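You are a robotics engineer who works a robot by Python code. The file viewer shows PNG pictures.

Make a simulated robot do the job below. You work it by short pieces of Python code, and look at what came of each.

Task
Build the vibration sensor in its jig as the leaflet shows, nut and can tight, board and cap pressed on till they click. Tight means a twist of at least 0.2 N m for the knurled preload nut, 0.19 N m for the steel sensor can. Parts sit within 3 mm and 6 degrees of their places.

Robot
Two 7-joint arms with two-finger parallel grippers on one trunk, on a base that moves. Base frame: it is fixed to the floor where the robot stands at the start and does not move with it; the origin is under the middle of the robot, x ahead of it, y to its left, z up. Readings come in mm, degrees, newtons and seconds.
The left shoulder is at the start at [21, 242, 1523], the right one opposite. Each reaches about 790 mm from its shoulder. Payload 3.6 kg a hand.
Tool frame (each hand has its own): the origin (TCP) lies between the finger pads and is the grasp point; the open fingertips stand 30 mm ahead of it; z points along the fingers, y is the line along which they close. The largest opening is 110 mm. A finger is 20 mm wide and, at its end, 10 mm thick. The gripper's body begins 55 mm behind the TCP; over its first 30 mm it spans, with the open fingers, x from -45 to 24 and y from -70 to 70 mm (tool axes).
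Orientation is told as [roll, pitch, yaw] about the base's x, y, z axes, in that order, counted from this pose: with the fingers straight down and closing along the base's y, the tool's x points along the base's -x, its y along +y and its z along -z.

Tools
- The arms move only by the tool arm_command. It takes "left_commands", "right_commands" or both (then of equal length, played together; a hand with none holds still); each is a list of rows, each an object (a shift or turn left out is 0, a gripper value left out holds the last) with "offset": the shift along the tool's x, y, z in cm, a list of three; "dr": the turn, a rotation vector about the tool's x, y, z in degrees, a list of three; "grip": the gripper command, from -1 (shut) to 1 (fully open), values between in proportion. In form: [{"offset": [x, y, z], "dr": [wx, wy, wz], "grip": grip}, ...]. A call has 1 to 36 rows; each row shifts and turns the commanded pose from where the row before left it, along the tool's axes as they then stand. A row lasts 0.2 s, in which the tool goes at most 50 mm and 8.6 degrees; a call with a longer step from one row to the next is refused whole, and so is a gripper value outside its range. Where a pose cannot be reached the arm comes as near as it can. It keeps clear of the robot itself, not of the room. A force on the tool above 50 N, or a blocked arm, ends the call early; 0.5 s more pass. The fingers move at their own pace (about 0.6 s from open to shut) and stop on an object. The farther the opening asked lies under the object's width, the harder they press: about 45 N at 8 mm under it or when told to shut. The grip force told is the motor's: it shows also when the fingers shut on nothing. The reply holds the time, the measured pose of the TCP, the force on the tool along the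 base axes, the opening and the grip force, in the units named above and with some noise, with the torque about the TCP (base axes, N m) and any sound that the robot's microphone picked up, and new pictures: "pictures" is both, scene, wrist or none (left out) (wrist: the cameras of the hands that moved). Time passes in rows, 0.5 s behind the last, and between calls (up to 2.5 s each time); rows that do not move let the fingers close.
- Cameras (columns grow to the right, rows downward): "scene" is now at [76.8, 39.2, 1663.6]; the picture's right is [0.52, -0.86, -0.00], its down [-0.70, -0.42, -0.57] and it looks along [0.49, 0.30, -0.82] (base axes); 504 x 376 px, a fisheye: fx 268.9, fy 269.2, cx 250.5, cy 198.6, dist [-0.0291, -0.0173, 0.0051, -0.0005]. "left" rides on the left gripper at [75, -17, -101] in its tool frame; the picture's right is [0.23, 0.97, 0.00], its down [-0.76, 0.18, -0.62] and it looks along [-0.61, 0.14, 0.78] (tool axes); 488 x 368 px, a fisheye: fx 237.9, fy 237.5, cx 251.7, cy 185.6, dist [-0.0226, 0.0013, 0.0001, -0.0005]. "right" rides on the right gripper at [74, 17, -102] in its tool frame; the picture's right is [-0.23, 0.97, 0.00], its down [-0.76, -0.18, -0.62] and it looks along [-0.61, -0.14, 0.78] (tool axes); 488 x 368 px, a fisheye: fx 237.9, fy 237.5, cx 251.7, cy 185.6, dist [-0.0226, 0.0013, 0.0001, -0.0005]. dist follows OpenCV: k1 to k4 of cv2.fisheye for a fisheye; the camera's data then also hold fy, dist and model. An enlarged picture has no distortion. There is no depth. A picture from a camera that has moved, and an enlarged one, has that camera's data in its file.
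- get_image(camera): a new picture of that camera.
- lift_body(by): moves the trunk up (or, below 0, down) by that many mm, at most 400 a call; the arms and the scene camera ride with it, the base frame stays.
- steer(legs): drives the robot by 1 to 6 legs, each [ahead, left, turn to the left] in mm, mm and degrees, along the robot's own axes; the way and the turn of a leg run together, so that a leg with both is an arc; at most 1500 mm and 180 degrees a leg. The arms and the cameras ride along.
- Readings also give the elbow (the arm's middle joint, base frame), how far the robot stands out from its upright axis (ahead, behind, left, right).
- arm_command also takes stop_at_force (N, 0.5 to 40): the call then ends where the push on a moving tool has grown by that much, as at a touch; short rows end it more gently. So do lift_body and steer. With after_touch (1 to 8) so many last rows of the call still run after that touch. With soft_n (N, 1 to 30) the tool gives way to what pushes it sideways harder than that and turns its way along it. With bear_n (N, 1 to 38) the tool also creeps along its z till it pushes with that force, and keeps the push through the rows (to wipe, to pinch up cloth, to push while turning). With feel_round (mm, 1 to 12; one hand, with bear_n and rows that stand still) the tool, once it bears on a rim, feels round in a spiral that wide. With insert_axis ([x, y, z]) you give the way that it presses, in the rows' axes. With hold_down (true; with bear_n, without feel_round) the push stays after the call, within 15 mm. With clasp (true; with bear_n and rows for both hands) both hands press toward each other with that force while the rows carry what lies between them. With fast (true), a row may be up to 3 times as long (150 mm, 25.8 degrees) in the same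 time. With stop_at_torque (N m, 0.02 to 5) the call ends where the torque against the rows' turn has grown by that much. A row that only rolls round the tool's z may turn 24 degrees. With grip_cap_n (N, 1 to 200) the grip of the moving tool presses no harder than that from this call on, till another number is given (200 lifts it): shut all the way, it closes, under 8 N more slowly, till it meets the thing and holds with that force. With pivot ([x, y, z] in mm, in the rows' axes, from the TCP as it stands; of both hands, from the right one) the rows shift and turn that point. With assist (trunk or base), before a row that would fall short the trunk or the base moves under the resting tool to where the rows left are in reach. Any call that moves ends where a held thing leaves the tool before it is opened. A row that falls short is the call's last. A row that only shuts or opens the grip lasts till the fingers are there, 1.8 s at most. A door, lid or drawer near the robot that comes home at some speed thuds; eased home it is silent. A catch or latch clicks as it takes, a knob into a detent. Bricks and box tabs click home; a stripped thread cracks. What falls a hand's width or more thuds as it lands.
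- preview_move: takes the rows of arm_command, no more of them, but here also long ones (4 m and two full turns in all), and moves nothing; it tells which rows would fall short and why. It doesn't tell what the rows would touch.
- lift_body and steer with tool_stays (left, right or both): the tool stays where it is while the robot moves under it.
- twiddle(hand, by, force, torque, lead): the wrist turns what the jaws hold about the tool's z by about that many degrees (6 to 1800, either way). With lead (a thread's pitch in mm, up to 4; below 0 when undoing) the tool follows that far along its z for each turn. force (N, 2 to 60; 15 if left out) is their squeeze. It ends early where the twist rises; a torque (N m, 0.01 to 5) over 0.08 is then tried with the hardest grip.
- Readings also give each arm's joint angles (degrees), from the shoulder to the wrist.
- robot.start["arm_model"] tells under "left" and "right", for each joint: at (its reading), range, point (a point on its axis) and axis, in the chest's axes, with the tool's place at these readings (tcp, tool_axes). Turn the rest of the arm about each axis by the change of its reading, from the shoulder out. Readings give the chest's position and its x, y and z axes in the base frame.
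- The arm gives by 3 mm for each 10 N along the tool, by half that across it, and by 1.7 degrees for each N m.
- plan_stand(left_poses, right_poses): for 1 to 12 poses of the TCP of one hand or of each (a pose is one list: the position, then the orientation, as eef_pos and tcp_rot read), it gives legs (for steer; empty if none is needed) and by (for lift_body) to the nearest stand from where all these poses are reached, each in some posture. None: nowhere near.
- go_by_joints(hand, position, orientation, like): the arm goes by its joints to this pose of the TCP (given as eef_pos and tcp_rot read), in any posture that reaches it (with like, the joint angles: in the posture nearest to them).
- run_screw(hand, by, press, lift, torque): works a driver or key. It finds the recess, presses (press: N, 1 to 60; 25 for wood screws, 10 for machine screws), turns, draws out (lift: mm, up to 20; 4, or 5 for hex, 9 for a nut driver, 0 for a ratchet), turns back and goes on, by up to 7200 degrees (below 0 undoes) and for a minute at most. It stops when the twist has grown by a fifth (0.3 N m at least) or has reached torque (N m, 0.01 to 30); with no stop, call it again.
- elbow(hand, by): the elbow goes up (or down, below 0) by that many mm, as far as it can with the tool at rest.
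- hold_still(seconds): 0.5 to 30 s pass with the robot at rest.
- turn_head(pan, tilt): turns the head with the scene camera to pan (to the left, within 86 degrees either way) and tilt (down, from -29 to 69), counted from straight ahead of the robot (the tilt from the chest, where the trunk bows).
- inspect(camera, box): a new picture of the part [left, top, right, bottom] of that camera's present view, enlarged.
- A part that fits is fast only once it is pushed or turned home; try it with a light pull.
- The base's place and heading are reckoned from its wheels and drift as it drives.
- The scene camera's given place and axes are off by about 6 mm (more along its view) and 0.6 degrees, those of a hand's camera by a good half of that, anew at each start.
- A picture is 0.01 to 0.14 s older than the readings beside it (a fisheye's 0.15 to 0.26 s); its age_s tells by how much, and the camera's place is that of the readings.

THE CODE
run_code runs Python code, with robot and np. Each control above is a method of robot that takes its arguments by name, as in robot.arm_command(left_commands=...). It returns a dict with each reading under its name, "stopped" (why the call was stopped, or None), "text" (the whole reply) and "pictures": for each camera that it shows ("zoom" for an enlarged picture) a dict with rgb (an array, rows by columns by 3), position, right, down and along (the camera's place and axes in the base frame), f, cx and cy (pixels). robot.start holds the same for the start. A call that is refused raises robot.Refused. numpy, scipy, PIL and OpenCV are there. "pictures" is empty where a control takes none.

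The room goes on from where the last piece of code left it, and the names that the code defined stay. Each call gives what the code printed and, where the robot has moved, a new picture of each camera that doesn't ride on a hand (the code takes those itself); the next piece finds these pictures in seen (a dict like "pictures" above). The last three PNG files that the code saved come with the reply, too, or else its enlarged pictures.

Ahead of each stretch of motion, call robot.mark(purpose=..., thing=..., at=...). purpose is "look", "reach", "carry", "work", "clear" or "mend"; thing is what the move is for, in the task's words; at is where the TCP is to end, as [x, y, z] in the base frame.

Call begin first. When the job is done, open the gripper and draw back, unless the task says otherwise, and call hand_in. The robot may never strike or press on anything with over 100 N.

Request:
begin()

```text
The code runs in /workdir/runs/start0.
time_s: 0.0
left_eef_pos: [389.0, 316.1, 1119.2]
left_tcp_rot: [0.0, 0.0, 0.0]
left_force: [0.2, -0.9, 1.0]
left_moment: [0.03, 0.04, 0.01]
left_grip_width: 109.8
left_finger_force: 0.1
left_joint angles: [16.2, -8.7, 22.0, 100.0, 42.8, -144.8, 32.8]
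left_elbow: [133.5, 204.3, 1234.2]
right_eef_pos: [412.4, 7.2, 1218.2]
right_tcp_rot: [0.0, 0.0, 0.0]
right_force: [-1.2, -0.9, 0.4]
right_moment: [0.0, 0.01, 0.03]
right_grip_width: 109.9
right_finger_force: 0.0
right_joint angles: [86.6, 8.0, -106.7, 86.7, -117.9, 86.4, -125.5]
right_elbow: [331.7, -256.6, 1495.8]
trunk travel left (down, up): [-636.0, 127.0]
robot x, y, heading: [0.4, -1.8, -0.2]
stands out: [471.0, 270.0, 386.0, 323.0]
chest position: [2.0, -0.6, 1523.1]
chest axes: [[1.0, 0.0, -0.0042], [0.0, 1.0, -0.0001], [0.0042, 0.0001, 1.0]]
head pan, tilt: [31.2, 55.1]
at 0 s; pictures: scene
```

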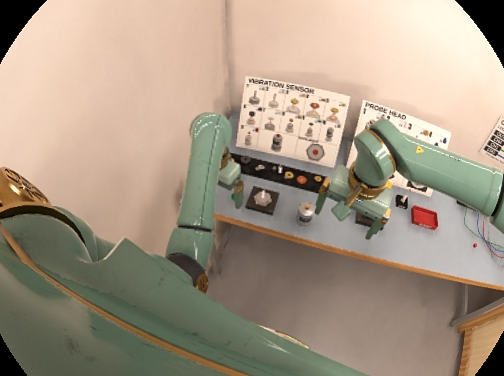

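```python
print(robot.start.keys())
print(robot.start['arm_model'])
from PIL import Image
def save(p,name,scale=1):
    im=Image.fromarray(np.asarray(p['rgb']).astype(np.uint8))
    if scale!=1: im=im.resize((int(im.width*scale),int(im.height*scale)),Image.LANCZOS)
    im.save(name)
r=robot.inspect(camera='scene',box=[230,70,355,175]); z1=r['pictures']['zoom']; print(r['text']); print({k:v for k,v in z1.items() if k!='rgb'}, z1['rgb'].shape)
save(z1,'a.png')
r=robot.inspect(camera='scene',box=[225,145,345,235]); z2=r['pictures']['zoom']; save(z2,'b.png')
r=robot.inspect(camera='scene',box=[330,90,504,280]); z3=r['pictures']['zoom']; save(z3,'c.png')
```

```text
dict_keys(['stopped', 'text', 'time_s', 'left_eef_pos', 'left_tcp_rot', 'left_force', 'left_moment', 'left_grip_width', 'left_finger_force', 'left_joint angles', 'left_elbow', 'right_eef_pos', 'right_tcp_rot', 'right_force', 'right_moment', 'right_grip_width', 'right_finger_force', 'right_joint angles', 'right_elbow', 'trunk travel left (down, up)', 'robot x, y, heading', 'stands out', 'chest position', 'chest axes', 'head pan, tilt', 'pictures', 'arm_model'])
{'left': {'at': [16.17, -8.72, 22.04, 100.03, 42.79, -144.78, 32.75], 'range': [[-66.0, 170.0], [-23.0, 147.0], [-147.0, 147.0], [2.0, 144.0], [-164.0, 164.0], [-164.0, 164.0], [-172.0, 172.0]], 'point': [[19.4, 173.6, 0.3], [19.4, 241.6, 0.3], [45.2, 227.4, -88.6], [131.8, 205.1, -290.0], [222.1, 238.8, -282.4], [387.4, 315.5, -210.8], [387.7, 315.5, -265.8]], 'axis': [[0.0, -1.0, -0.0001], [0.9604, 0.0, 0.2788], [-0.2756, 0.1515, 0.9493], [0.3212, -0.9162, 0.2395], [-0.8442, -0.3916, -0.366], [-0.4706, -0.7283, 0.4981], [-0.0042, -0.0001, 1.0]], 'slides': [False, False, False, False, False, False, False], 'tcp': [388.2, 315.5, -400.8], 'tool_axes': [[-1.0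, 0.0, -0.0042], [0.0, 1.0, 0.0001], [0.0042, 0.0001, -1.0]]}, 'right': {'at': [86.6, 8.03, -106.65, 86.69, -117.87, 86.37, -125.53], 'range': [[-66.0, 170.0], [-23.0, 147.0], [-147.0, 147.0], [2.0, 144.0], [-164.0, 164.0], [-164.0, 164.0], [-172.0, 172.0]], 'point': [[19.4, -173.8, 0.2], [19.4, -241.8, 0.2], [111.9, -254.9, -5.2], [331.2, -257.7, -26.5], [375.8, -176.9, -55.1], [409.8, 7.1, -113.2], [410.0, 7.1, -168.2]], 'axis': [[0.0, -1.0, -0.0001], [-0.0589, 0.0001, -0.9983], [0.9885, -0.1397, -0.0583], [0.0964, 0.2837, 0.9541], [0.1735, 0.9391, -0.2967], [-0.7025, 0.5035, -0.503], [0.0042, 0.0002, -1.0]], 'slides': [False, False, False, False, False, False, False], 'tcp': [410.6, 7.1, -303.2], 'tool_axes': [[-1.0, 0.0002, -0.0042], [0.0002, 1.0, 0.0002], [0.0042, 0.0002, -1.0]]}}
3.48 times; it has an f, cx and cy of its own
{'position': array([  76.8,   39.2, 1663.6]), 'right': array([ 5.184e-01, -8.551e-01, -1.000e-04]), 'down': array([-0.7012, -0.425 , -0.5724]), 'along': array([ 0.4894,  0.2969, -0.82  ]), 'f': 935.7, 'cx': 78.1, 'cy': 554.7, 'age_s': 0.193} (504, 504, 3)
at 0 s; pictures: a.png, b.png, c.png
```

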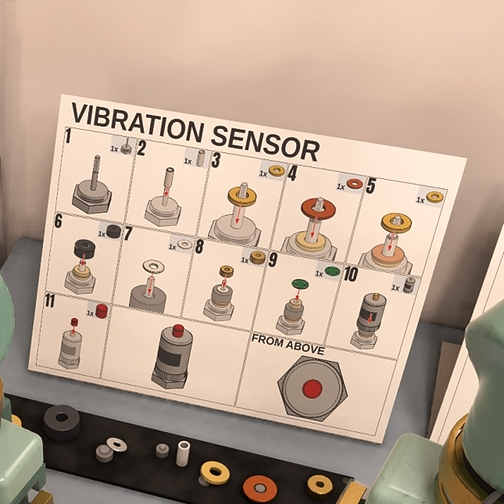

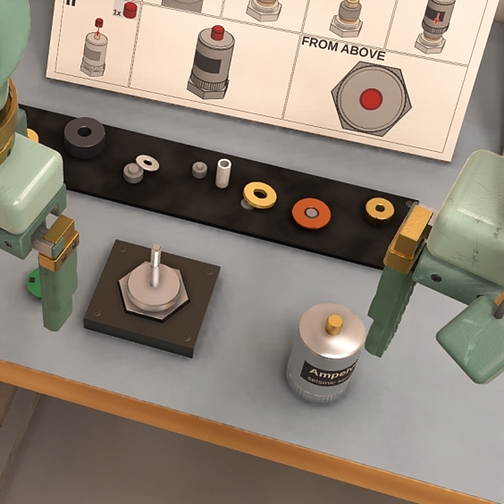

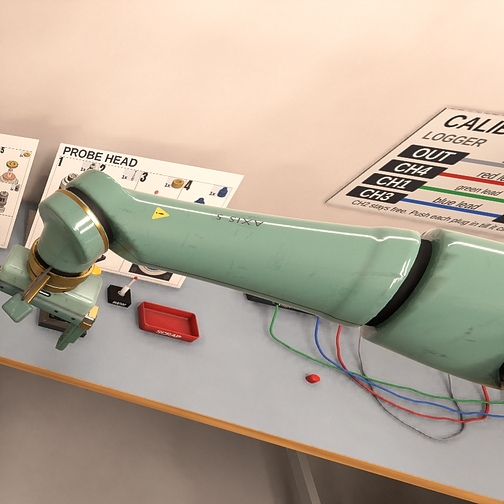

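```python
def zoom(cam,box,name=None,scale=2):
    r=robot.inspect(camera=cam,box=[float(b) for b in box]); z=r['pictures']['zoom']
    if name: save(z,name,scale)
    return z
zoom('scene',[240,82,300,132],'a.png')
zoom('scene',[285,92,350,148],'b.png')
zoom('scene',[236,108,300,160],'c.png')
```

```text
at 0 s; pictures: a.png, b.png, c.png
```

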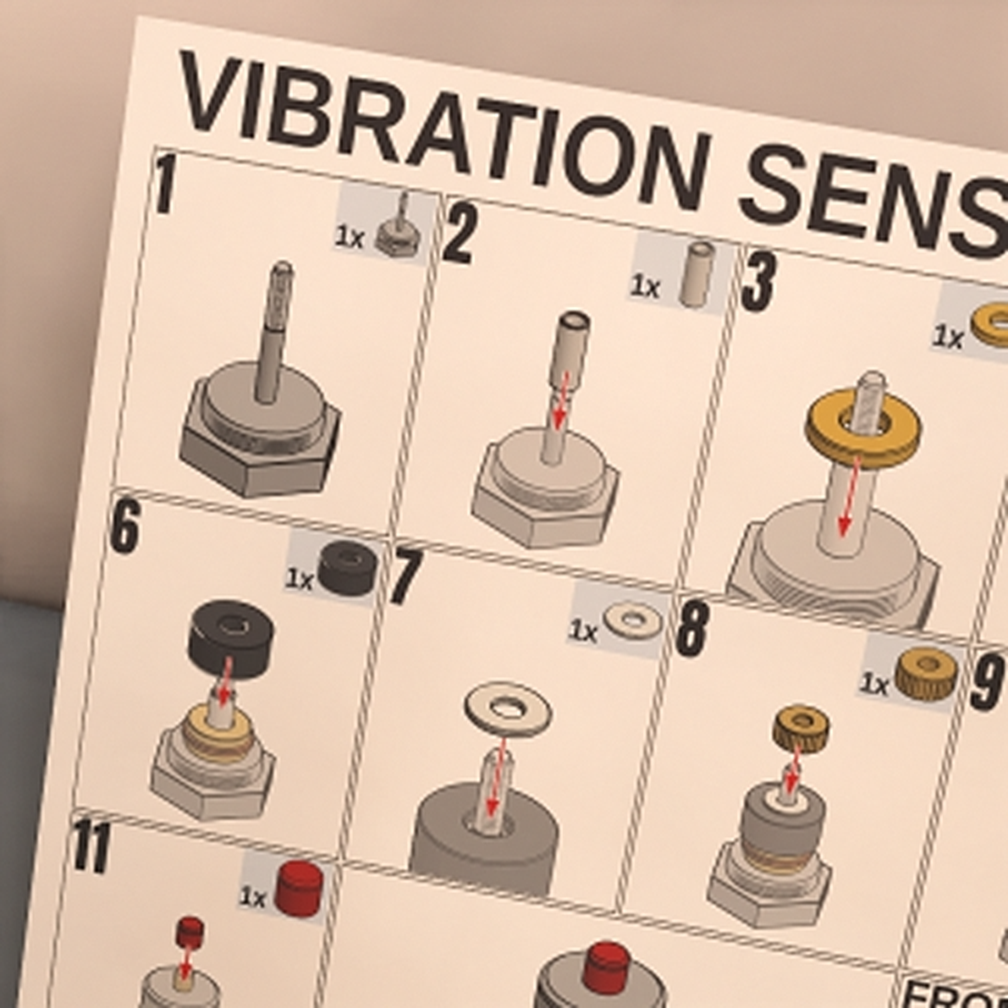

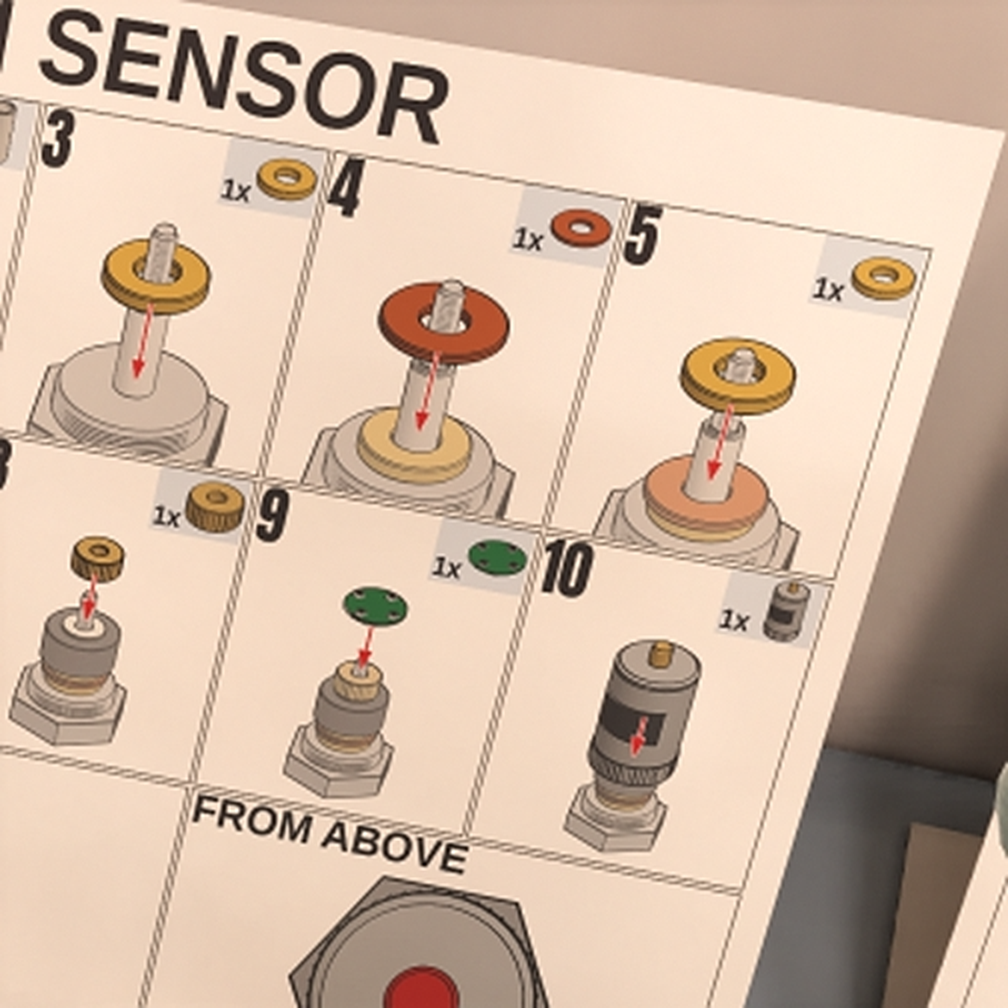

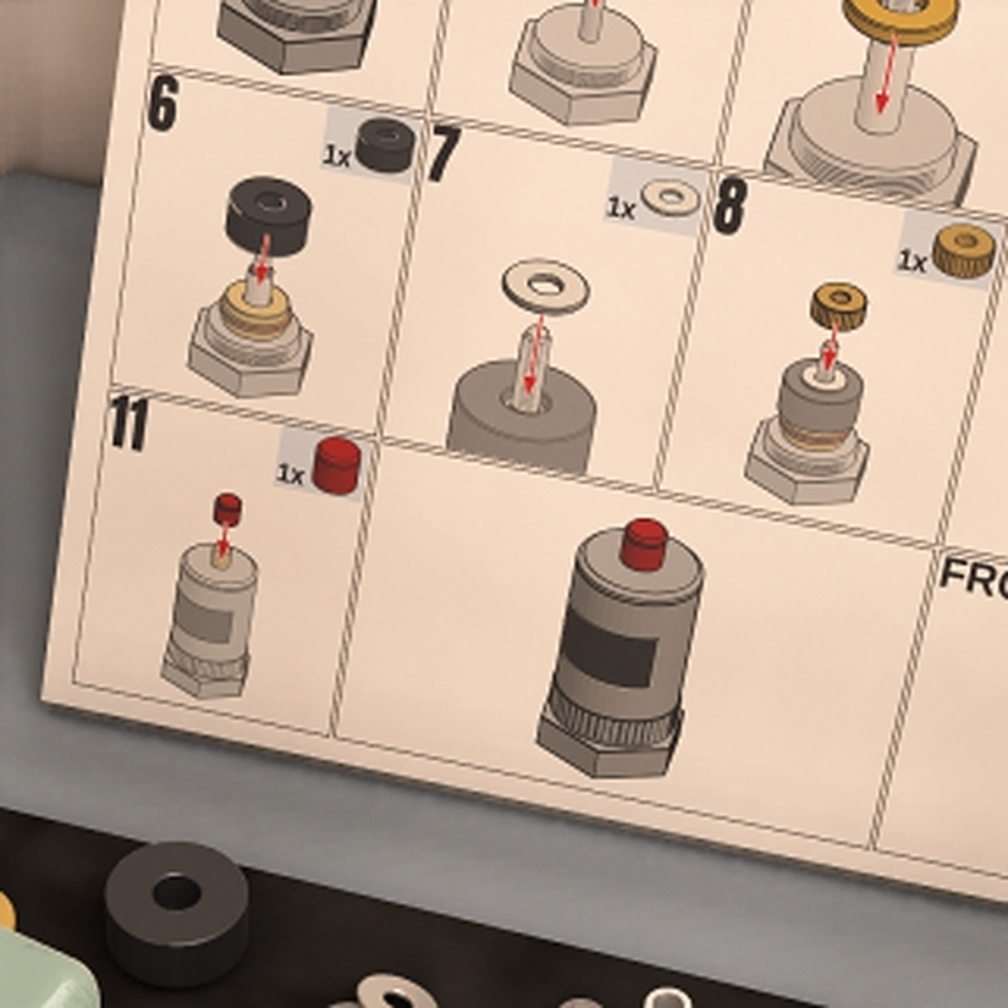

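```python
L0=robot.get_image(camera='left')['pictures']['left']; R0=robot.get_image(camera='right')['pictures']['right']; S0=robot.get_image(camera='scene')['pictures']['scene']
save(L0,'a.png',2); save(R0,'b.png',2); save(S0,'c.png',2)
for p in (L0,R0,S0): print({k:v for k,v in p.items() if k!='rgb'})
```

```text
{'position': array([ 314.,  298., 1221.]), 'right': array([-2.266e-01,  9.740e-01, -4.000e-04]), 'down': array([0.7612, 0.1774, 0.6238]), 'along': array([ 0.6076,  0.1411, -0.7816]), 'f': 237.9, 'cx': 251.7, 'cy': 185.6, 'fy': 237.5, 'dist': array([-0.0226,  0.0013,  0.0001, -0.0005]), 'model': 'fisheye', 'age_s': 0.2}
{'position': array([ 338. ,   25. , 1318.6]), 'right': array([0.2269, 0.9739, 0.    ]), 'down': array([ 0.7609, -0.1773,  0.6242]), 'along': array([ 0.6078, -0.1416, -0.7813]), 'f': 237.9, 'cx': 251.7, 'cy': 185.6, 'fy': 237.5, 'dist': array([-0.0226,  0.0013,  0.0001, -0.0005]), 'model': 'fisheye', 'age_s': 0.167}
{'position': array([  76.8,   39.2, 1663.6]), 'right': array([ 5.184e-01, -8.551e-01, -1.000e-04]), 'down': array([-0.7012, -0.425 , -0.5724]), 'along': array([ 0.4894,  0.2969, -0.82  ]), 'f': 268.9, 'cx': 250.5, 'cy': 198.6, 'fy': 269.2, 'dist': array([-0.0291, -0.0173,  0.0051, -0.0005]), 'model': 'fisheye', 'age_s': 0.193}
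at 0 s; pictures: a.png, b.png, c.png
```

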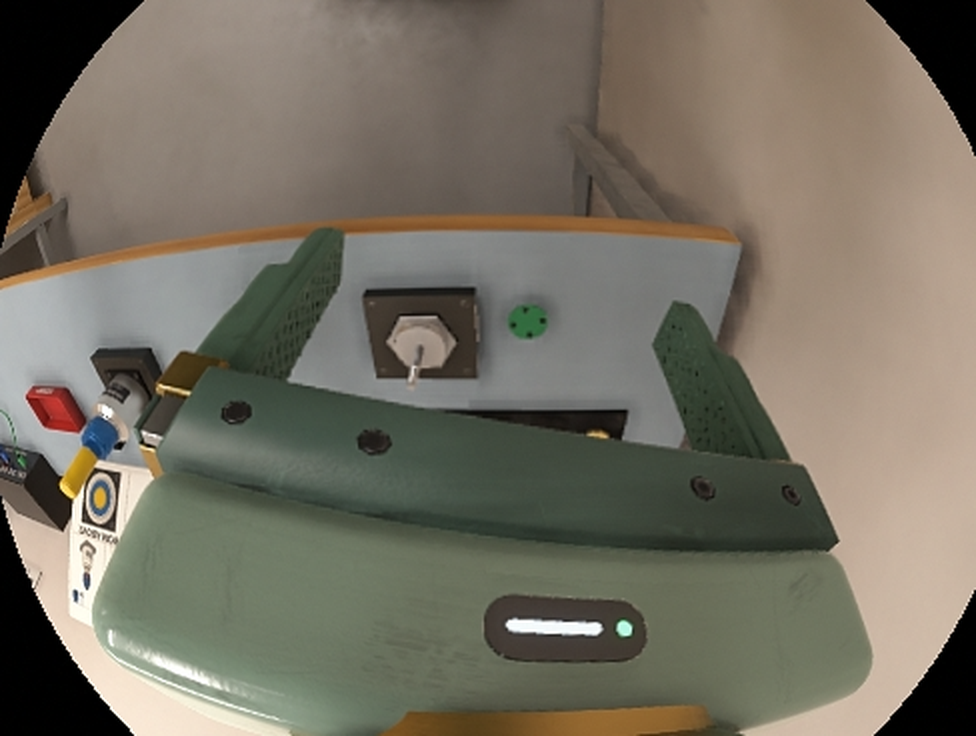

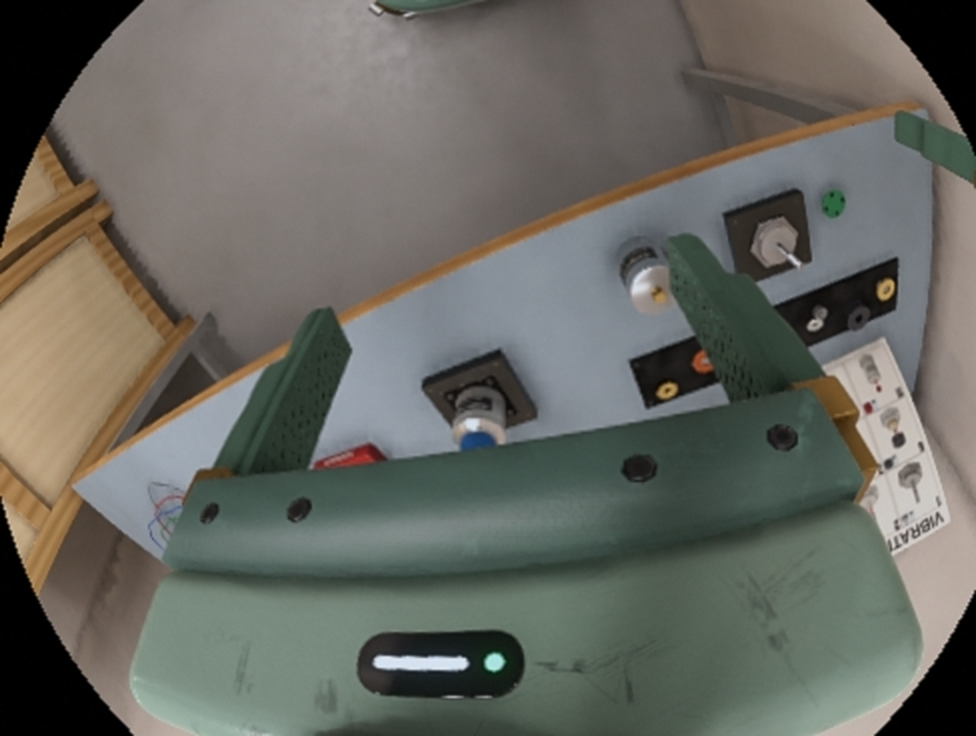

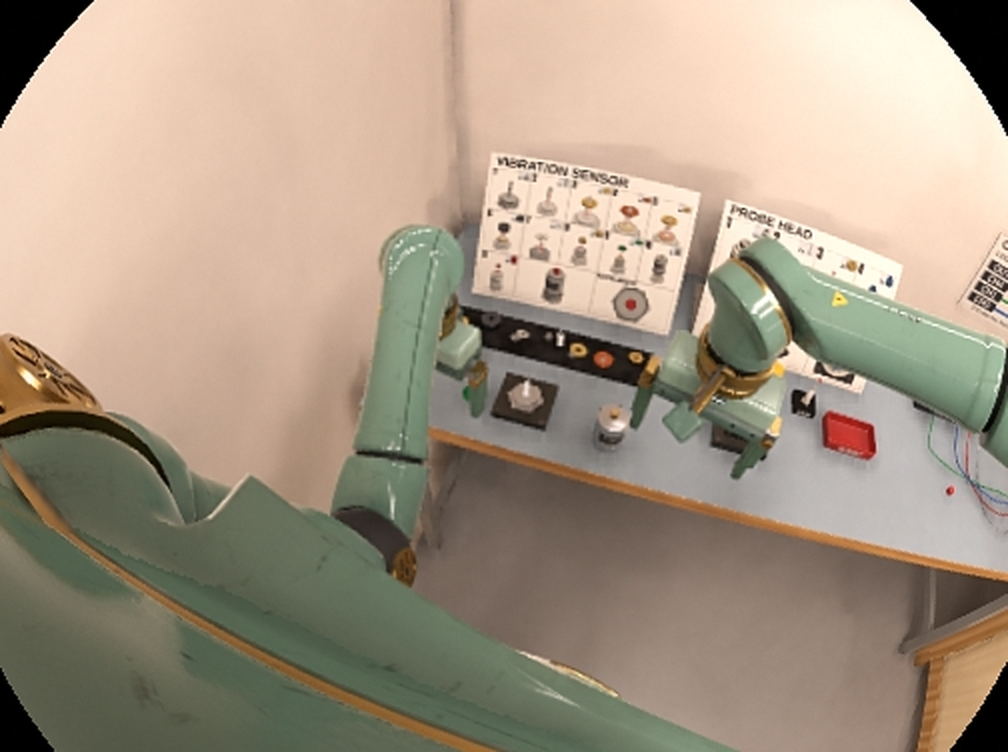

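```python
Zs1=zoom('scene',[235,150,295,210],'a.png')
Zs2=zoom('scene',[270,160,335,225],'b.png')
Zs3=zoom('scene',[455,225,495,265],'c.png')
for p in (Zs1,Zs2,Zs3): print({k:v for k,v in p.items() if k!='rgb'})
```

```text
{'position': array([  76.8,   39.2, 1663.6]), 'right': array([ 5.184e-01, -8.551e-01, -1.000e-04]), 'down': array([-0.7012, -0.425 , -0.5724]), 'along': array([ 0.4894,  0.2969, -0.82  ]), 'f': 1880.2, 'cx': 147.7, 'cy': 385.1, 'age_s': 0.193}
{'position': array([  76.8,   39.2, 1663.6]), 'right': array([ 5.184e-01, -8.551e-01, -1.000e-04]), 'down': array([-0.7012, -0.425 , -0.5724]), 'along': array([ 0.4894,  0.2969, -0.82  ]), 'f': 1880.2, 'cx': -125.5, 'cy': 296.5, 'age_s': 0.193}
{'position': array([  76.8,   39.2, 1663.6]), 'right': array([ 5.184e-01, -8.551e-01, -1.000e-04]), 'down': array([-0.7012, -0.425 , -0.5724]), 'along': array([ 0.4894,  0.2969, -0.82  ]), 'f': 1116.4, 'cx': -1107.2, 'cy': -37.9, 'age_s': 0.193}
at 0 s; pictures: a.png, b.png, c.png
```

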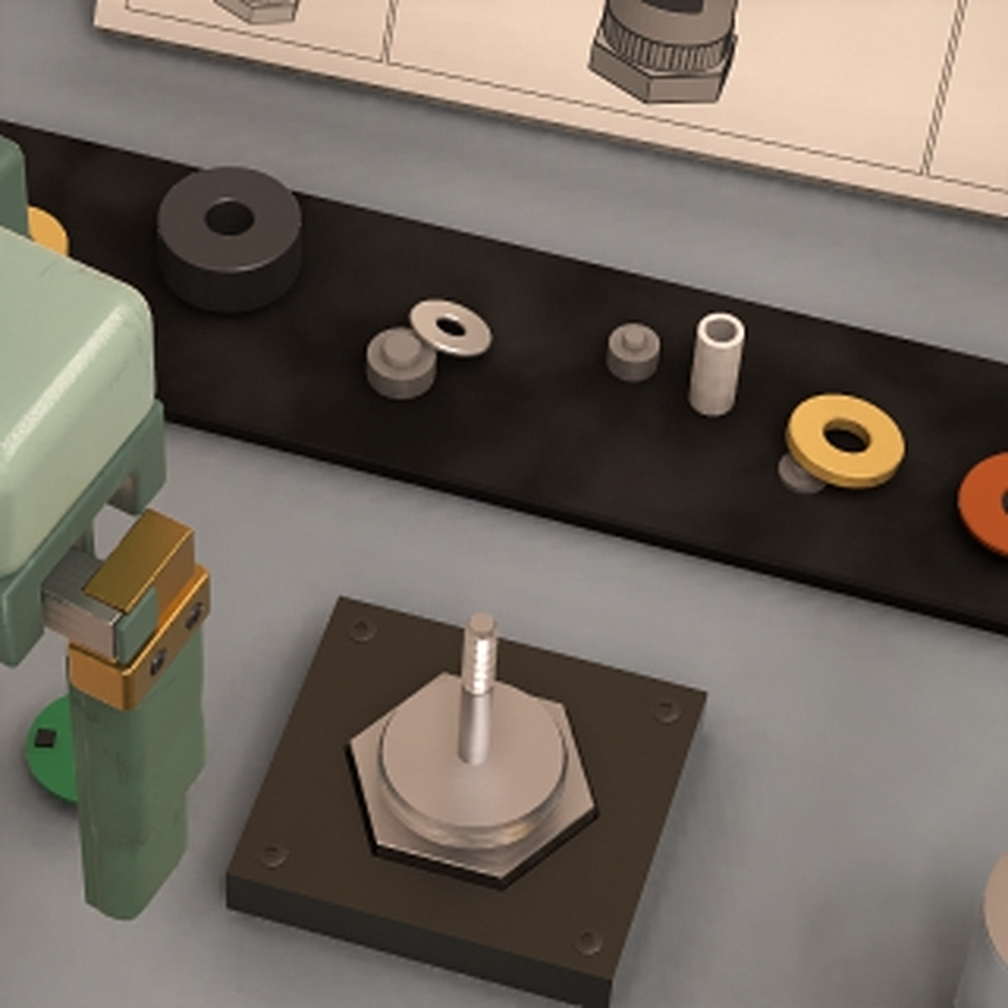

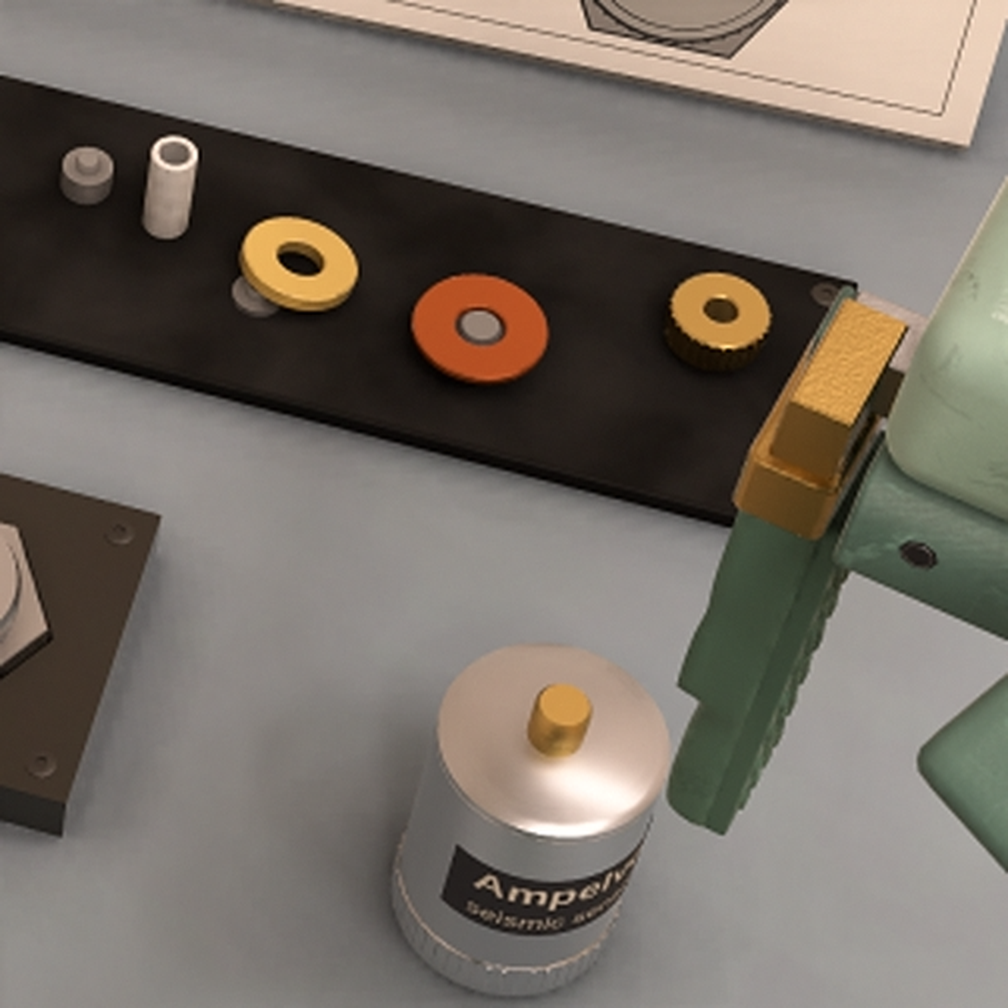

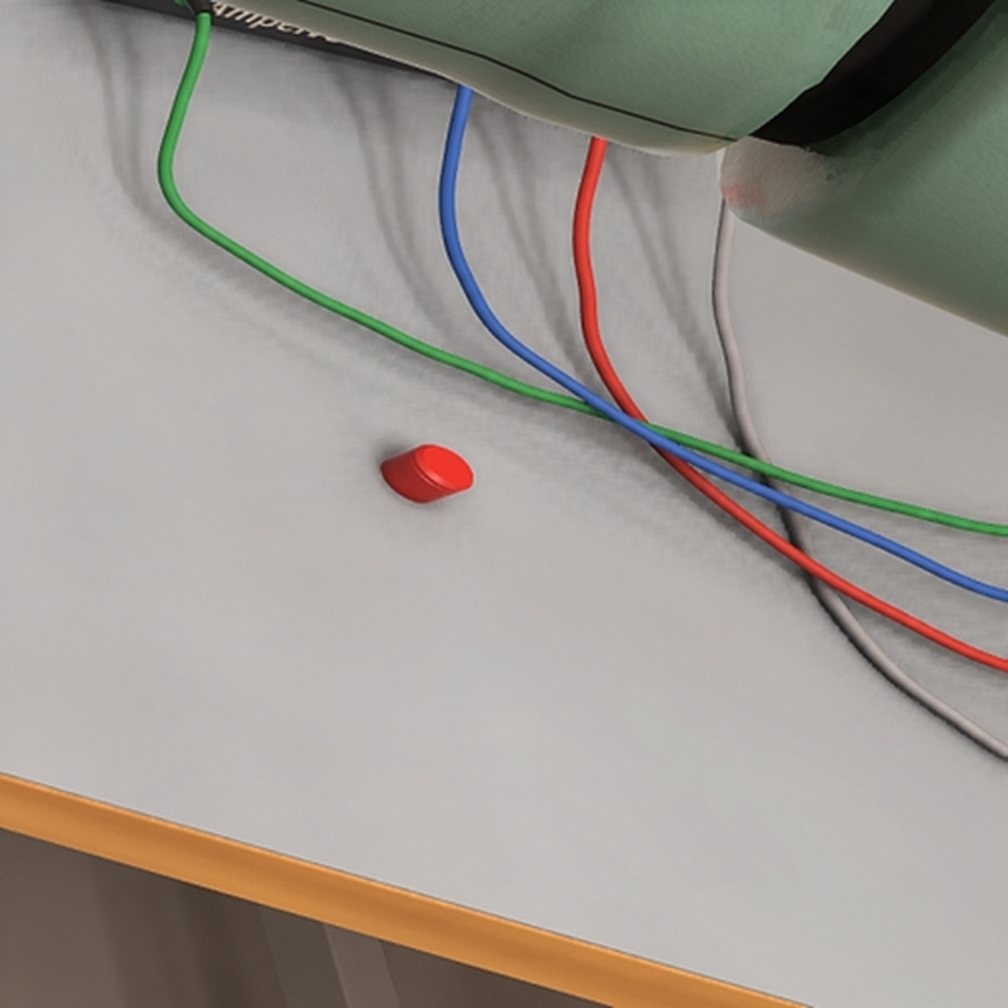

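```python
Zl1=zoom('left',[175,125,285,225],'a.png')
Zr1=zoom('right',[355,85,455,185],'b.png')
Zr2=zoom('right',[295,110,395,210],'c.png')
for p in (Zl1,Zr1,Zr2): print({k:v for k,v in p.items() if k!='rgb'}, p['rgb'].shape)
```

```text
{'position': array([ 314.,  298., 1221.]), 'right': array([-2.266e-01,  9.740e-01, -4.000e-04]), 'down': array([0.7612, 0.1774, 0.6238]), 'along': array([ 0.6076,  0.1411, -0.7816]), 'f': 999.8, 'cx': 343.2, 'cy': 292.7, 'age_s': 0.2} (488, 488, 3)
{'position': array([ 338. ,   25. , 1318.6]), 'right': array([0.2269, 0.9739, 0.    ]), 'down': array([ 0.7609, -0.1773,  0.6242]), 'along': array([ 0.6078, -0.1416, -0.7813]), 'f': 572.6, 'cx': -267.2, 'cy': 431.7, 'age_s': 0.167} (488, 488, 3)
{'position': array([ 338. ,   25. , 1318.6]), 'right': array([0.2269, 0.9739, 0.    ]), 'down': array([ 0.7609, -0.1773,  0.6242]), 'along': array([ 0.6078, -0.1416, -0.7813]), 'f': 899.0, 'cx': -166.3, 'cy': 363.1, 'age_s': 0.167} (488, 488, 3)
at 0 s; pictures: a.png, b.png, c.png
```

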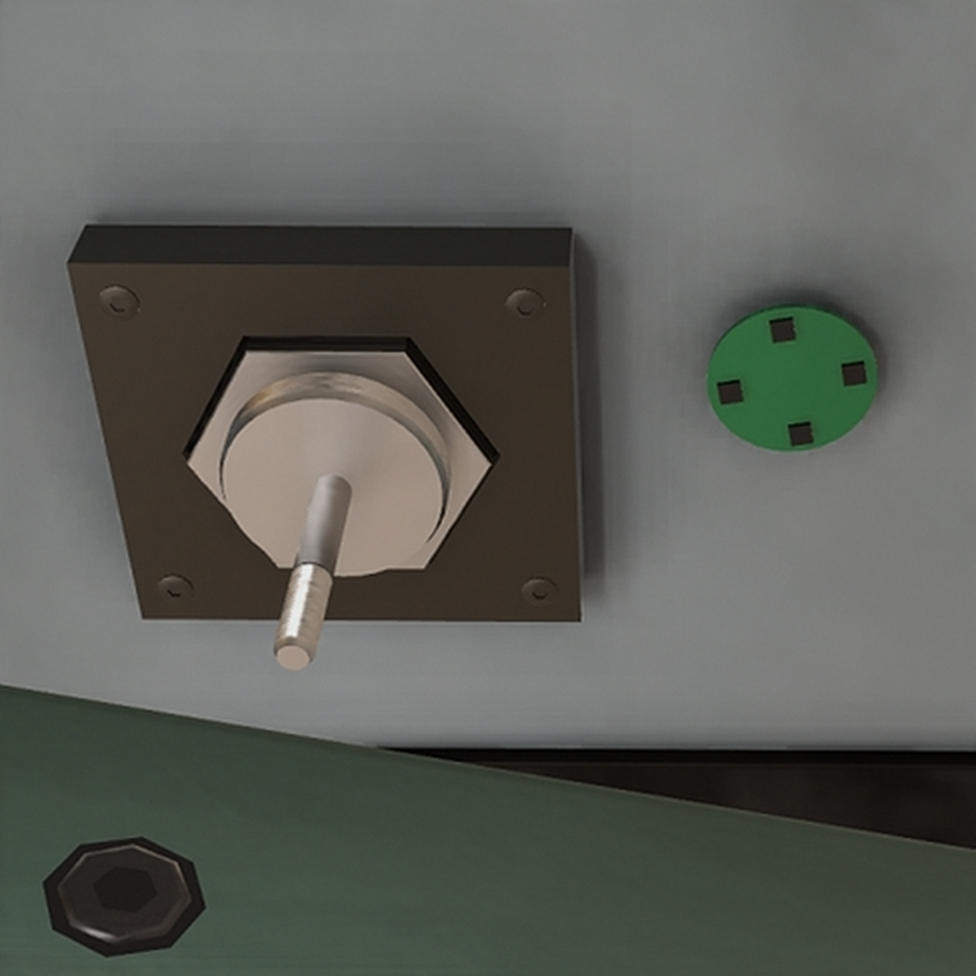

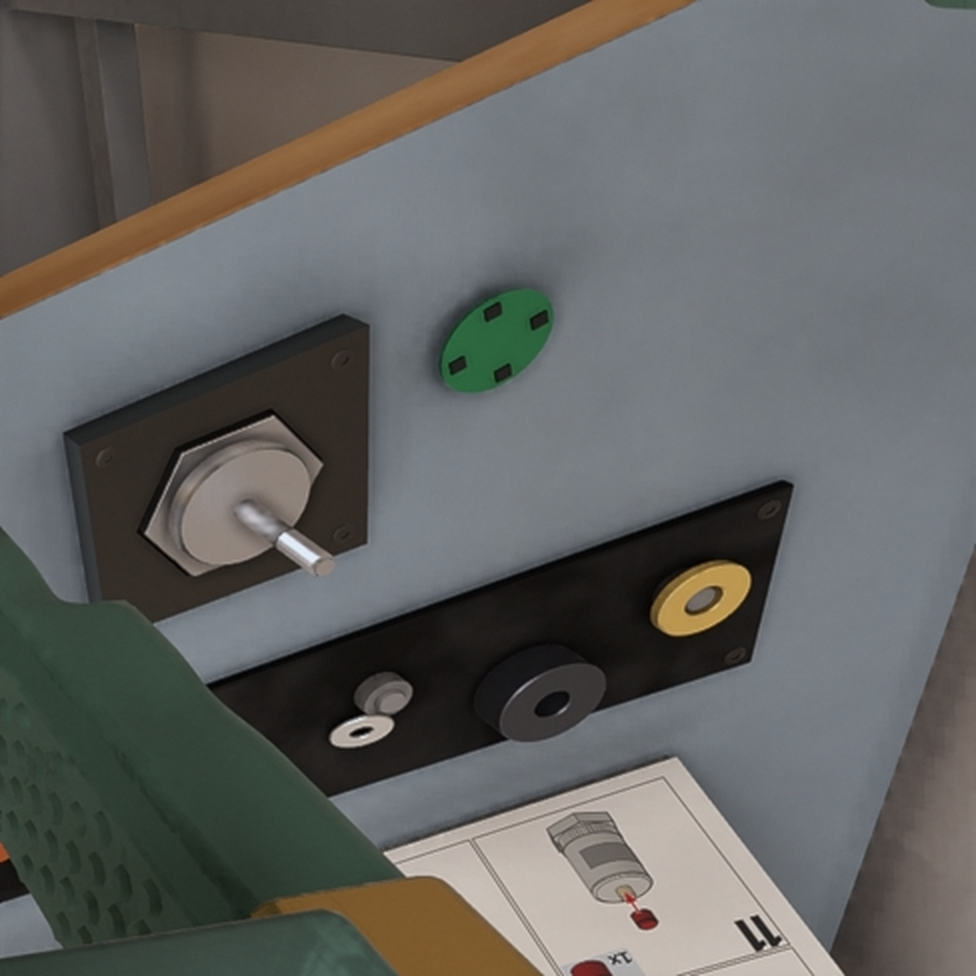

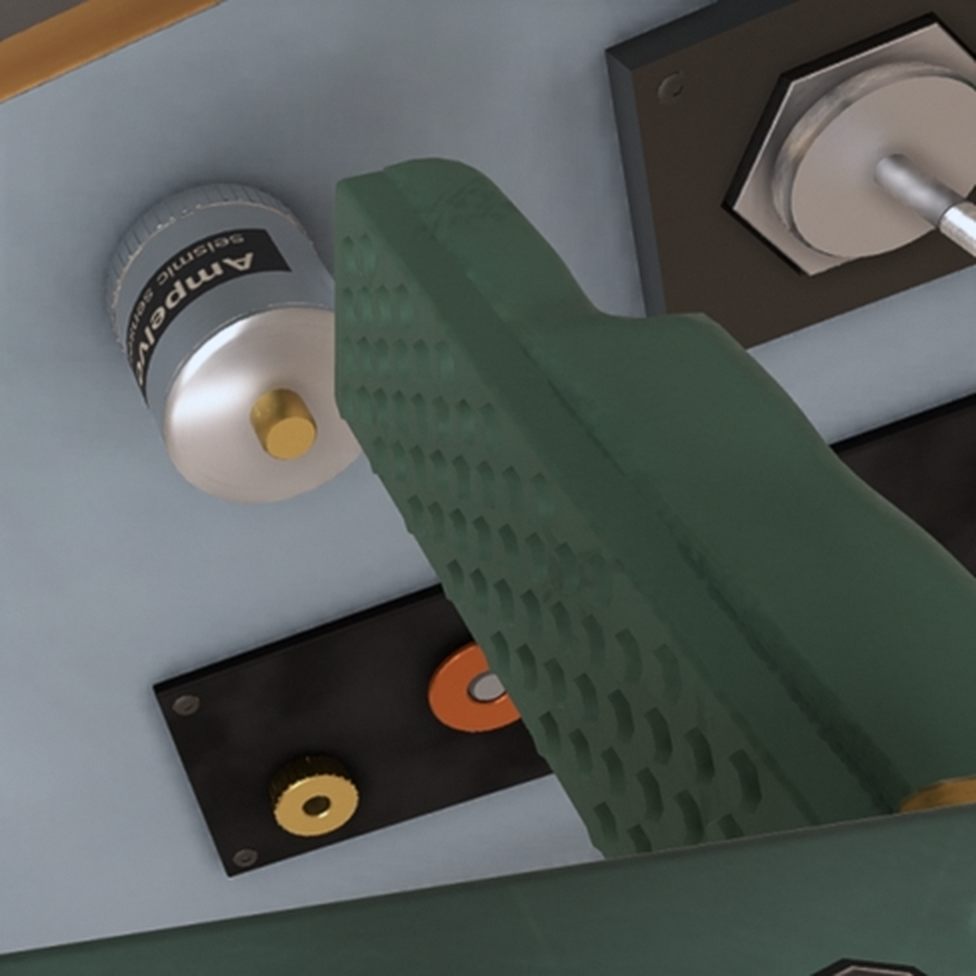

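```python
import cv2
from scipy.spatial.transform import Rotation as Rot
np.set_printoptions(precision=2,suppress=True)
def ray(p,u,v,s=1):
    # u,v in picture scaled by s
    u=(u+0.5)/s-0.5; v=(v+0.5)/s-0.5
    if p.get('model')=='fisheye':
        K=np.array([[p['f'],0,p['cx']],[0,p['fy'],p['cy']],[0,0,1]])
        x,y=cv2.fisheye.undistortPoints(np.array([[[u,v]]],float),K,np.array(p['dist'],float))[0,0]
    else:
        x=(u-p['cx'])/p['f']; y=(v-p['cy'])/p.get('fy',p['f'])
    d=x*np.array(p['right'])+y*np.array(p['down'])+np.array(p['along'])
    return np.array(p['position'],float), d/np.linalg.norm(d)
def tri(*rays):
    A=np.zeros((3,3));b=np.zeros(3)
    for o,d in rays:
        M=np.eye(3)-np.outer(d,d);A+=M;b+=M@o
    X=np.linalg.solve(A,b)
    return X,[round(float(np.linalg.norm(np.cross(X-o,d))),1) for o,d in rays]
def onz(r,z):
    o,d=r; return o+d*(z-o[2])/d[2]
print('stud top',tri(ray(Zs1,481,622,2),ray(Zl1,293,657,2),ray(Zr1,324,567,2)))
print('stud top L-R',tri(ray(Zl1,293,657,2),ray(Zr1,324,567,2)))
print('stud top L-S',tri(ray(Zs1,481,622,2),ray(Zl1,293,657,2)))
print('jig near-left',tri(ray(Zs1,227,874,2),ray(Zl1,572,267,2),ray(Zr1,369,325,2)))
print('jig near-right',tri(ray(Zs1,611,981,2),ray(Zl1,68,263,2),ray(Zr1,78,448,2)))
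print('jig far-left',tri(ray(Zs1,340,597,2),ray(Zl1,581,621,2),ray(Zr1,367,542,2)))
print('jig far-right',tri(ray(Zs1,707,692,2),ray(Zl1,142,618,2)))
print('jig near-left bottom',tri(ray(Zs1,227,908,2),ray(Zl1,572,228,2),ray(Zr1,345,314,2)))
print('board',tri(ray(Zl1,792,380,2),ray(Zr1,498,341,2)))
print('mass',tri(ray(Zs1,229,216,2),ray(Zr1,553,704,2)))
print('washer',tri(ray(Zs1,450,326,2),ray(Zr1,361,732,2)))
print('washer peg',tri(ray(Zs1,402,346,2),ray(Zr1,394,701,2)))
print('nut',tri(ray(Zs2,720,308,2),ray(Zr2,316,804,2)))
print('orange',tri(ray(Zs2,481,325,2),ray(Zr2,488,686,2)))
print('can tip',tri(ray(Zs2,565,705,2),ray(Zr2,290,437,2)))
Za=zoom('scene',[250,158,300,186],'a.png')
Zb=zoom('right',[398,148,422,172],'b.png')
print(Za['f'],Zb['f'])
```

```text
stud top (array([571.67, 283.37, 935.85]), [3.5, 2.9, 2.2])
stud top L-R (array([572.21, 281.67, 934.91]), [1.8, 1.8])
stud top L-S (array([563.17, 282.59, 945.44]), [2.1, 2.1])
jig near-left (array([515.36, 322.62, 868.64]), [2.7, 2.4, 2.1])
jig near-right (array([537.45, 223.97, 869.11]), [3.1, 2.4, 2.7])
jig far-left (array([605.23, 342.64, 869.  ]), [3.3, 2.7, 1.9])
jig far-right (array([619.4 , 244.53, 878.28]), [2.1, 2.1])
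jig near-left bottom (array([514.27, 321.89, 855.01]), [3.0, 2.5, 2.4])
board (array([534.33, 372.09, 864.  ]), [1.8, 1.8])
mass (array([711.35, 446.27, 865.1 ]), [0.8, 0.8])
washer (array([721.92, 377.97, 847.47]), [0.9, 0.9])
washer peg (array([700.29, 381.94, 856.72]), [0.4, 0.4])
nut (array([798.82, 154.42, 836.01]), [1.0, 1.0])
orange (array([753.32, 208.9 , 841.53]), [0.7, 0.7])
can tip (array([596.04, 127.51, 915.28]), [0.2, 0.2])
1880.2 1820.5
at 0 s; pictures: a.png, b.png
```

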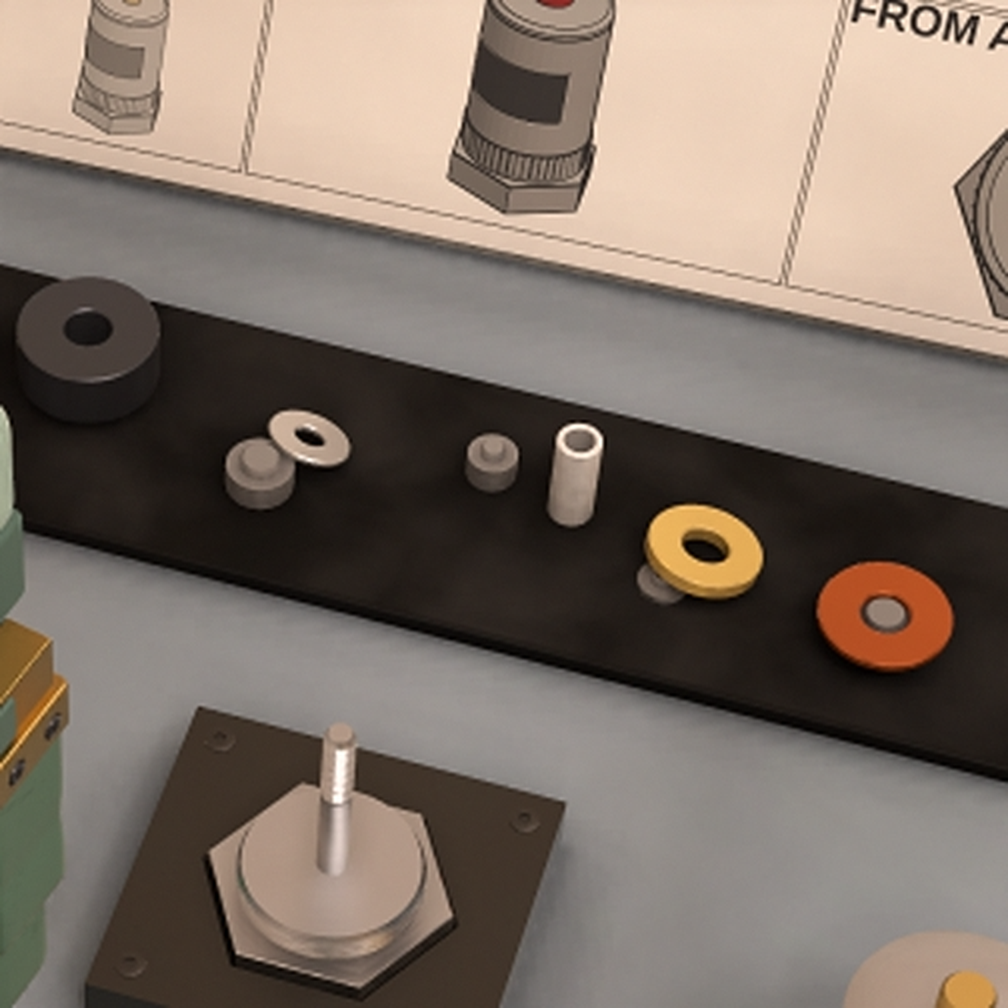

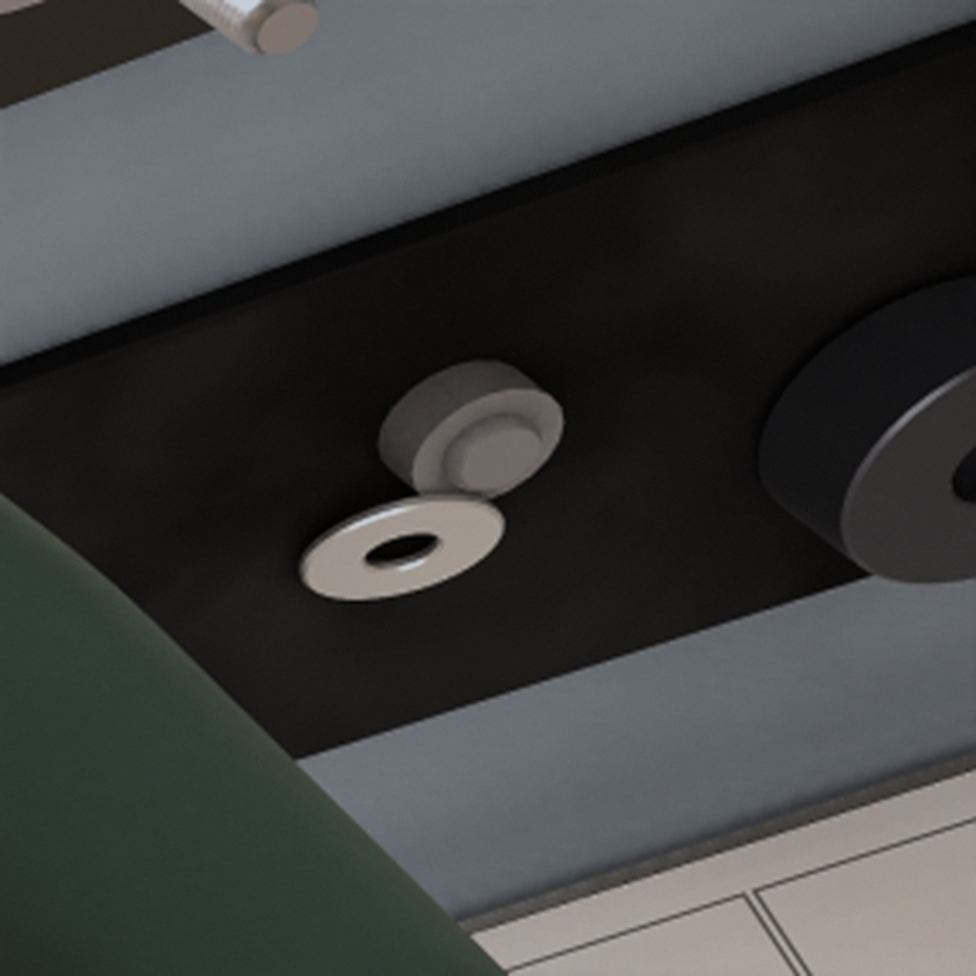

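```python
zt=855
print('jig corners by scene',onz(ray(Zs1,227,874,2),869),onz(ray(Zs1,611,981,2),869),onz(ray(Zs1,340,597,2),869))
print('jig corners by left',onz(ray(Zl1,572,267,2),869),onz(ray(Zl1,68,263,2),869),onz(ray(Zl1,581,621,2),869),onz(ray(Zl1,142,618,2),869))
print('jig corners by right',onz(ray(Zr1,369,325,2),869),onz(ray(Zr1,78,448,2),869),onz(ray(Zr1,367,542,2),869))
print('mass',onz(ray(Zs1,229,216,2),zt+22),onz(ray(Zr1,553,704,2),zt+22))
print('washer',onz(ray(Zs1,450,326,2),zt+9),onz(ray(Zr1,361,732,2),zt+9))
print('sleeve foot',onz(ray(Zs1,712,398,2),zt+4))
print('ringA',onz(ray(Zs1,846,434,2),zt+14))
print('ringB',onz(ray(Zr1,703,600,2),zt+14))
print('orange',onz(ray(Zs2,481,325,2),zt+14),onz(ray(Zr2,488,686,2),zt+14))
print('nut',onz(ray(Zs2,720,308,2),zt+16),onz(ray(Zr2,316,804,2),zt+16))
print('can tip',onz(ray(Zs2,565,705,2),zt+85),onz(ray(Zr2,290,437,2),zt+85))
print('cap',onz(ray(Zs3,444,467,2),zt+15))
print('bench left front corner',onz(ray(L0,740,243,2),zt),onz(ray(L0,700,400,2),zt),onz(ray(L0,400,232,2),zt),onz(ray(L0,100,265,2),zt))
print('bench front by scene',onz(ray(S0,440,430,2),zt),onz(ray(S0,700,500,2),zt),onz(ray(S0,1000,572,2),zt))
print('leaflet bottom',onz(ray(S0,472,292,2),zt),onz(ray(S0,670,335,2),zt))
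print('bench back left',onz(ray(S0,467,225,2),zt))
print('wall floor line',[onz(ray(L0,u,v,2),0) for u,v in [(603,10),(601,120)]])
print('probe head', tri(ray(L0,68,490,2),ray(L0,68,490,2)) if 0 else onz(ray(R0,480,392,2),zt+14), onz(ray(L0,128,378,2),zt+14))
print('base front', onz(ray(R0,430,12,2),300))
print(robot.start['text'])
```

```text
jig corners by scene [514.77 325.29 869.  ] [537.16 227.1  869.  ] [605.36 346.1  869.  ]
jig corners by left [513.45 320.71 869.  ] [535.37 222.58 869.  ] [603.12 340.31 869.  ] [624.98 242.58 869.  ]
jig corners by right [517.26 321.8  869.  ] [539.92 222.67 869.  ] [606.99 341.91 869.  ]
mass [700.91 440.01 877.  ] [702.54 435.59 877.  ]
washer [707.68 370.94 864.  ] [709.63 365.93 864.  ]
sleeve foot [726.42 296.83 859.  ]
ringA [725.93 256.12 869.  ]
ringB [667.26 487.24 869.  ]
orange [729.81 203.3  869.  ] [730.31 198.31 869.  ]
nut [767.19 149.92 871.  ] [766.52 144.74 871.  ]
can tip [579.11 124.66 940.  ] [580.01 121.14 940.  ]
cap [ 851.41 -642.77  870.  ]
bench left front corner [406.79 536.42 855.  ] [588.38 584.35 855.  ] [473.42 246.46 855.  ] [ 552.32 -107.94  855.  ]
bench front by scene [443.41 388.96 855.  ] [553.1  -70.12 855.  ] [ 731.46 -869.2   855.  ]
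leaflet bottom [764.45 530.9  855.  ] [878.33 113.66 855.  ]
bench back left [962.63 676.86 855.  ]
wall floor line [array([130.22, 497.97,   0.  ]), array([417.34, 572.39,   0.  ])]
probe head [712.75 -93.08 869.  ] [704.54 -95.57 869.  ]
base front [205.95 -94.78 300.  ]
time_s: 0.0
left_eef_pos: [389.0, 316.1, 1119.2]
left_tcp_rot: [0.0, 0.0, 0.0]
left_force: [0.2, -0.9, 1.0]
left_moment: [0.03, 0.04, 0.01]
left_grip_width: 109.8
left_finger_force: 0.1
left_joint angles: [16.2, -8.7, 22.0, 100.0, 42.8, -144.8, 32.8]
left_elbow: [133.5, 204.3, 1234.2]
right_eef_pos: [412.4, 7.2, 1218.2]
right_tcp_rot: [0.0, 0.0, 0.0]
right_force: [-1.2, -0.9, 0.4]
right_moment: [0.0, 0.01, 0.03]
right_grip_width: 109.9
right_finger_force: 0.0
right_joint angles: [86.6, 8.0, -106.7, 86.7, -117.9, 86.4, -125.5]
right_elbow: [331.7, -256.6, 1495.8]
trunk travel left (down, up): [-636.0, 127.0]
robot x, y, heading: [0.4, -1.8, -0.2]
stands out: [471.0, 270.0, 386.0, 323.0]
chest position: [2.0, -0.6, 1523.1]
chest axes: [[1.0, 0.0, -0.0042], [0.0, 1.0, -0.0001], [0.0042, 0.0001, 1.0]]
head pan, tilt: [31.2, 55.1]
at 0 s; pictures: none, as the robot has not moved
```

```python
Y=12.6
poses=[[570,282,905,0,0,Y],[570,282,1030,0,0,Y],[667,487,893,0,0,Y],[702,436,893,0,0,Y],[709,366,888,0,0,Y-35],[726,293,900,0,0,Y],[730,199,893,0,0,Y],[767,145,890,0,0,Y],[580,121,920,0,0,Y],[534,372,886,0,0,Y]]
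r=robot.plan_stand(left_poses=poses); print(r['text'])
r=robot.plan_stand(right_poses=poses); print(r['text'])
r=robot.plan_stand(right_poses=[[851,-643,888,0,0,Y]]); print(r['text'])
r=robot.plan_stand(right_poses=[[851,-643,888,0,0,Y],[570,282,1000,0,0,Y]]); print(r['text'])
r=robot.plan_stand(left_poses=poses,right_poses=[[851,-643,888,0,0,Y]]); print(r['text'])
zoom('right',[130,0,310,90],'a.png',1)
Zp=zoom('left',[10,160,110,260],'b.png',2)
zoom('left',[150,0,330,90],'c.png',1)
```

```text
legs: [[225.0, 0.0, 0.0]]
by: -400.0
legs: [[150.0, 225.0, 0.0], [0.0, 0.0, 30.0]]
by: -600.0
legs: [[375.0, -225.0, 0.0]]
by: -300.0
legs: [[450.0, 0.0, 0.0], [0.0, 0.0, 30.0]]
by: -300.0
legs: [[450.0, -150.0, 0.0], [0.0, 0.0, 15.0]]
by: -200.0
at 0 s; pictures: scene, a.png, b.png, c.png
```

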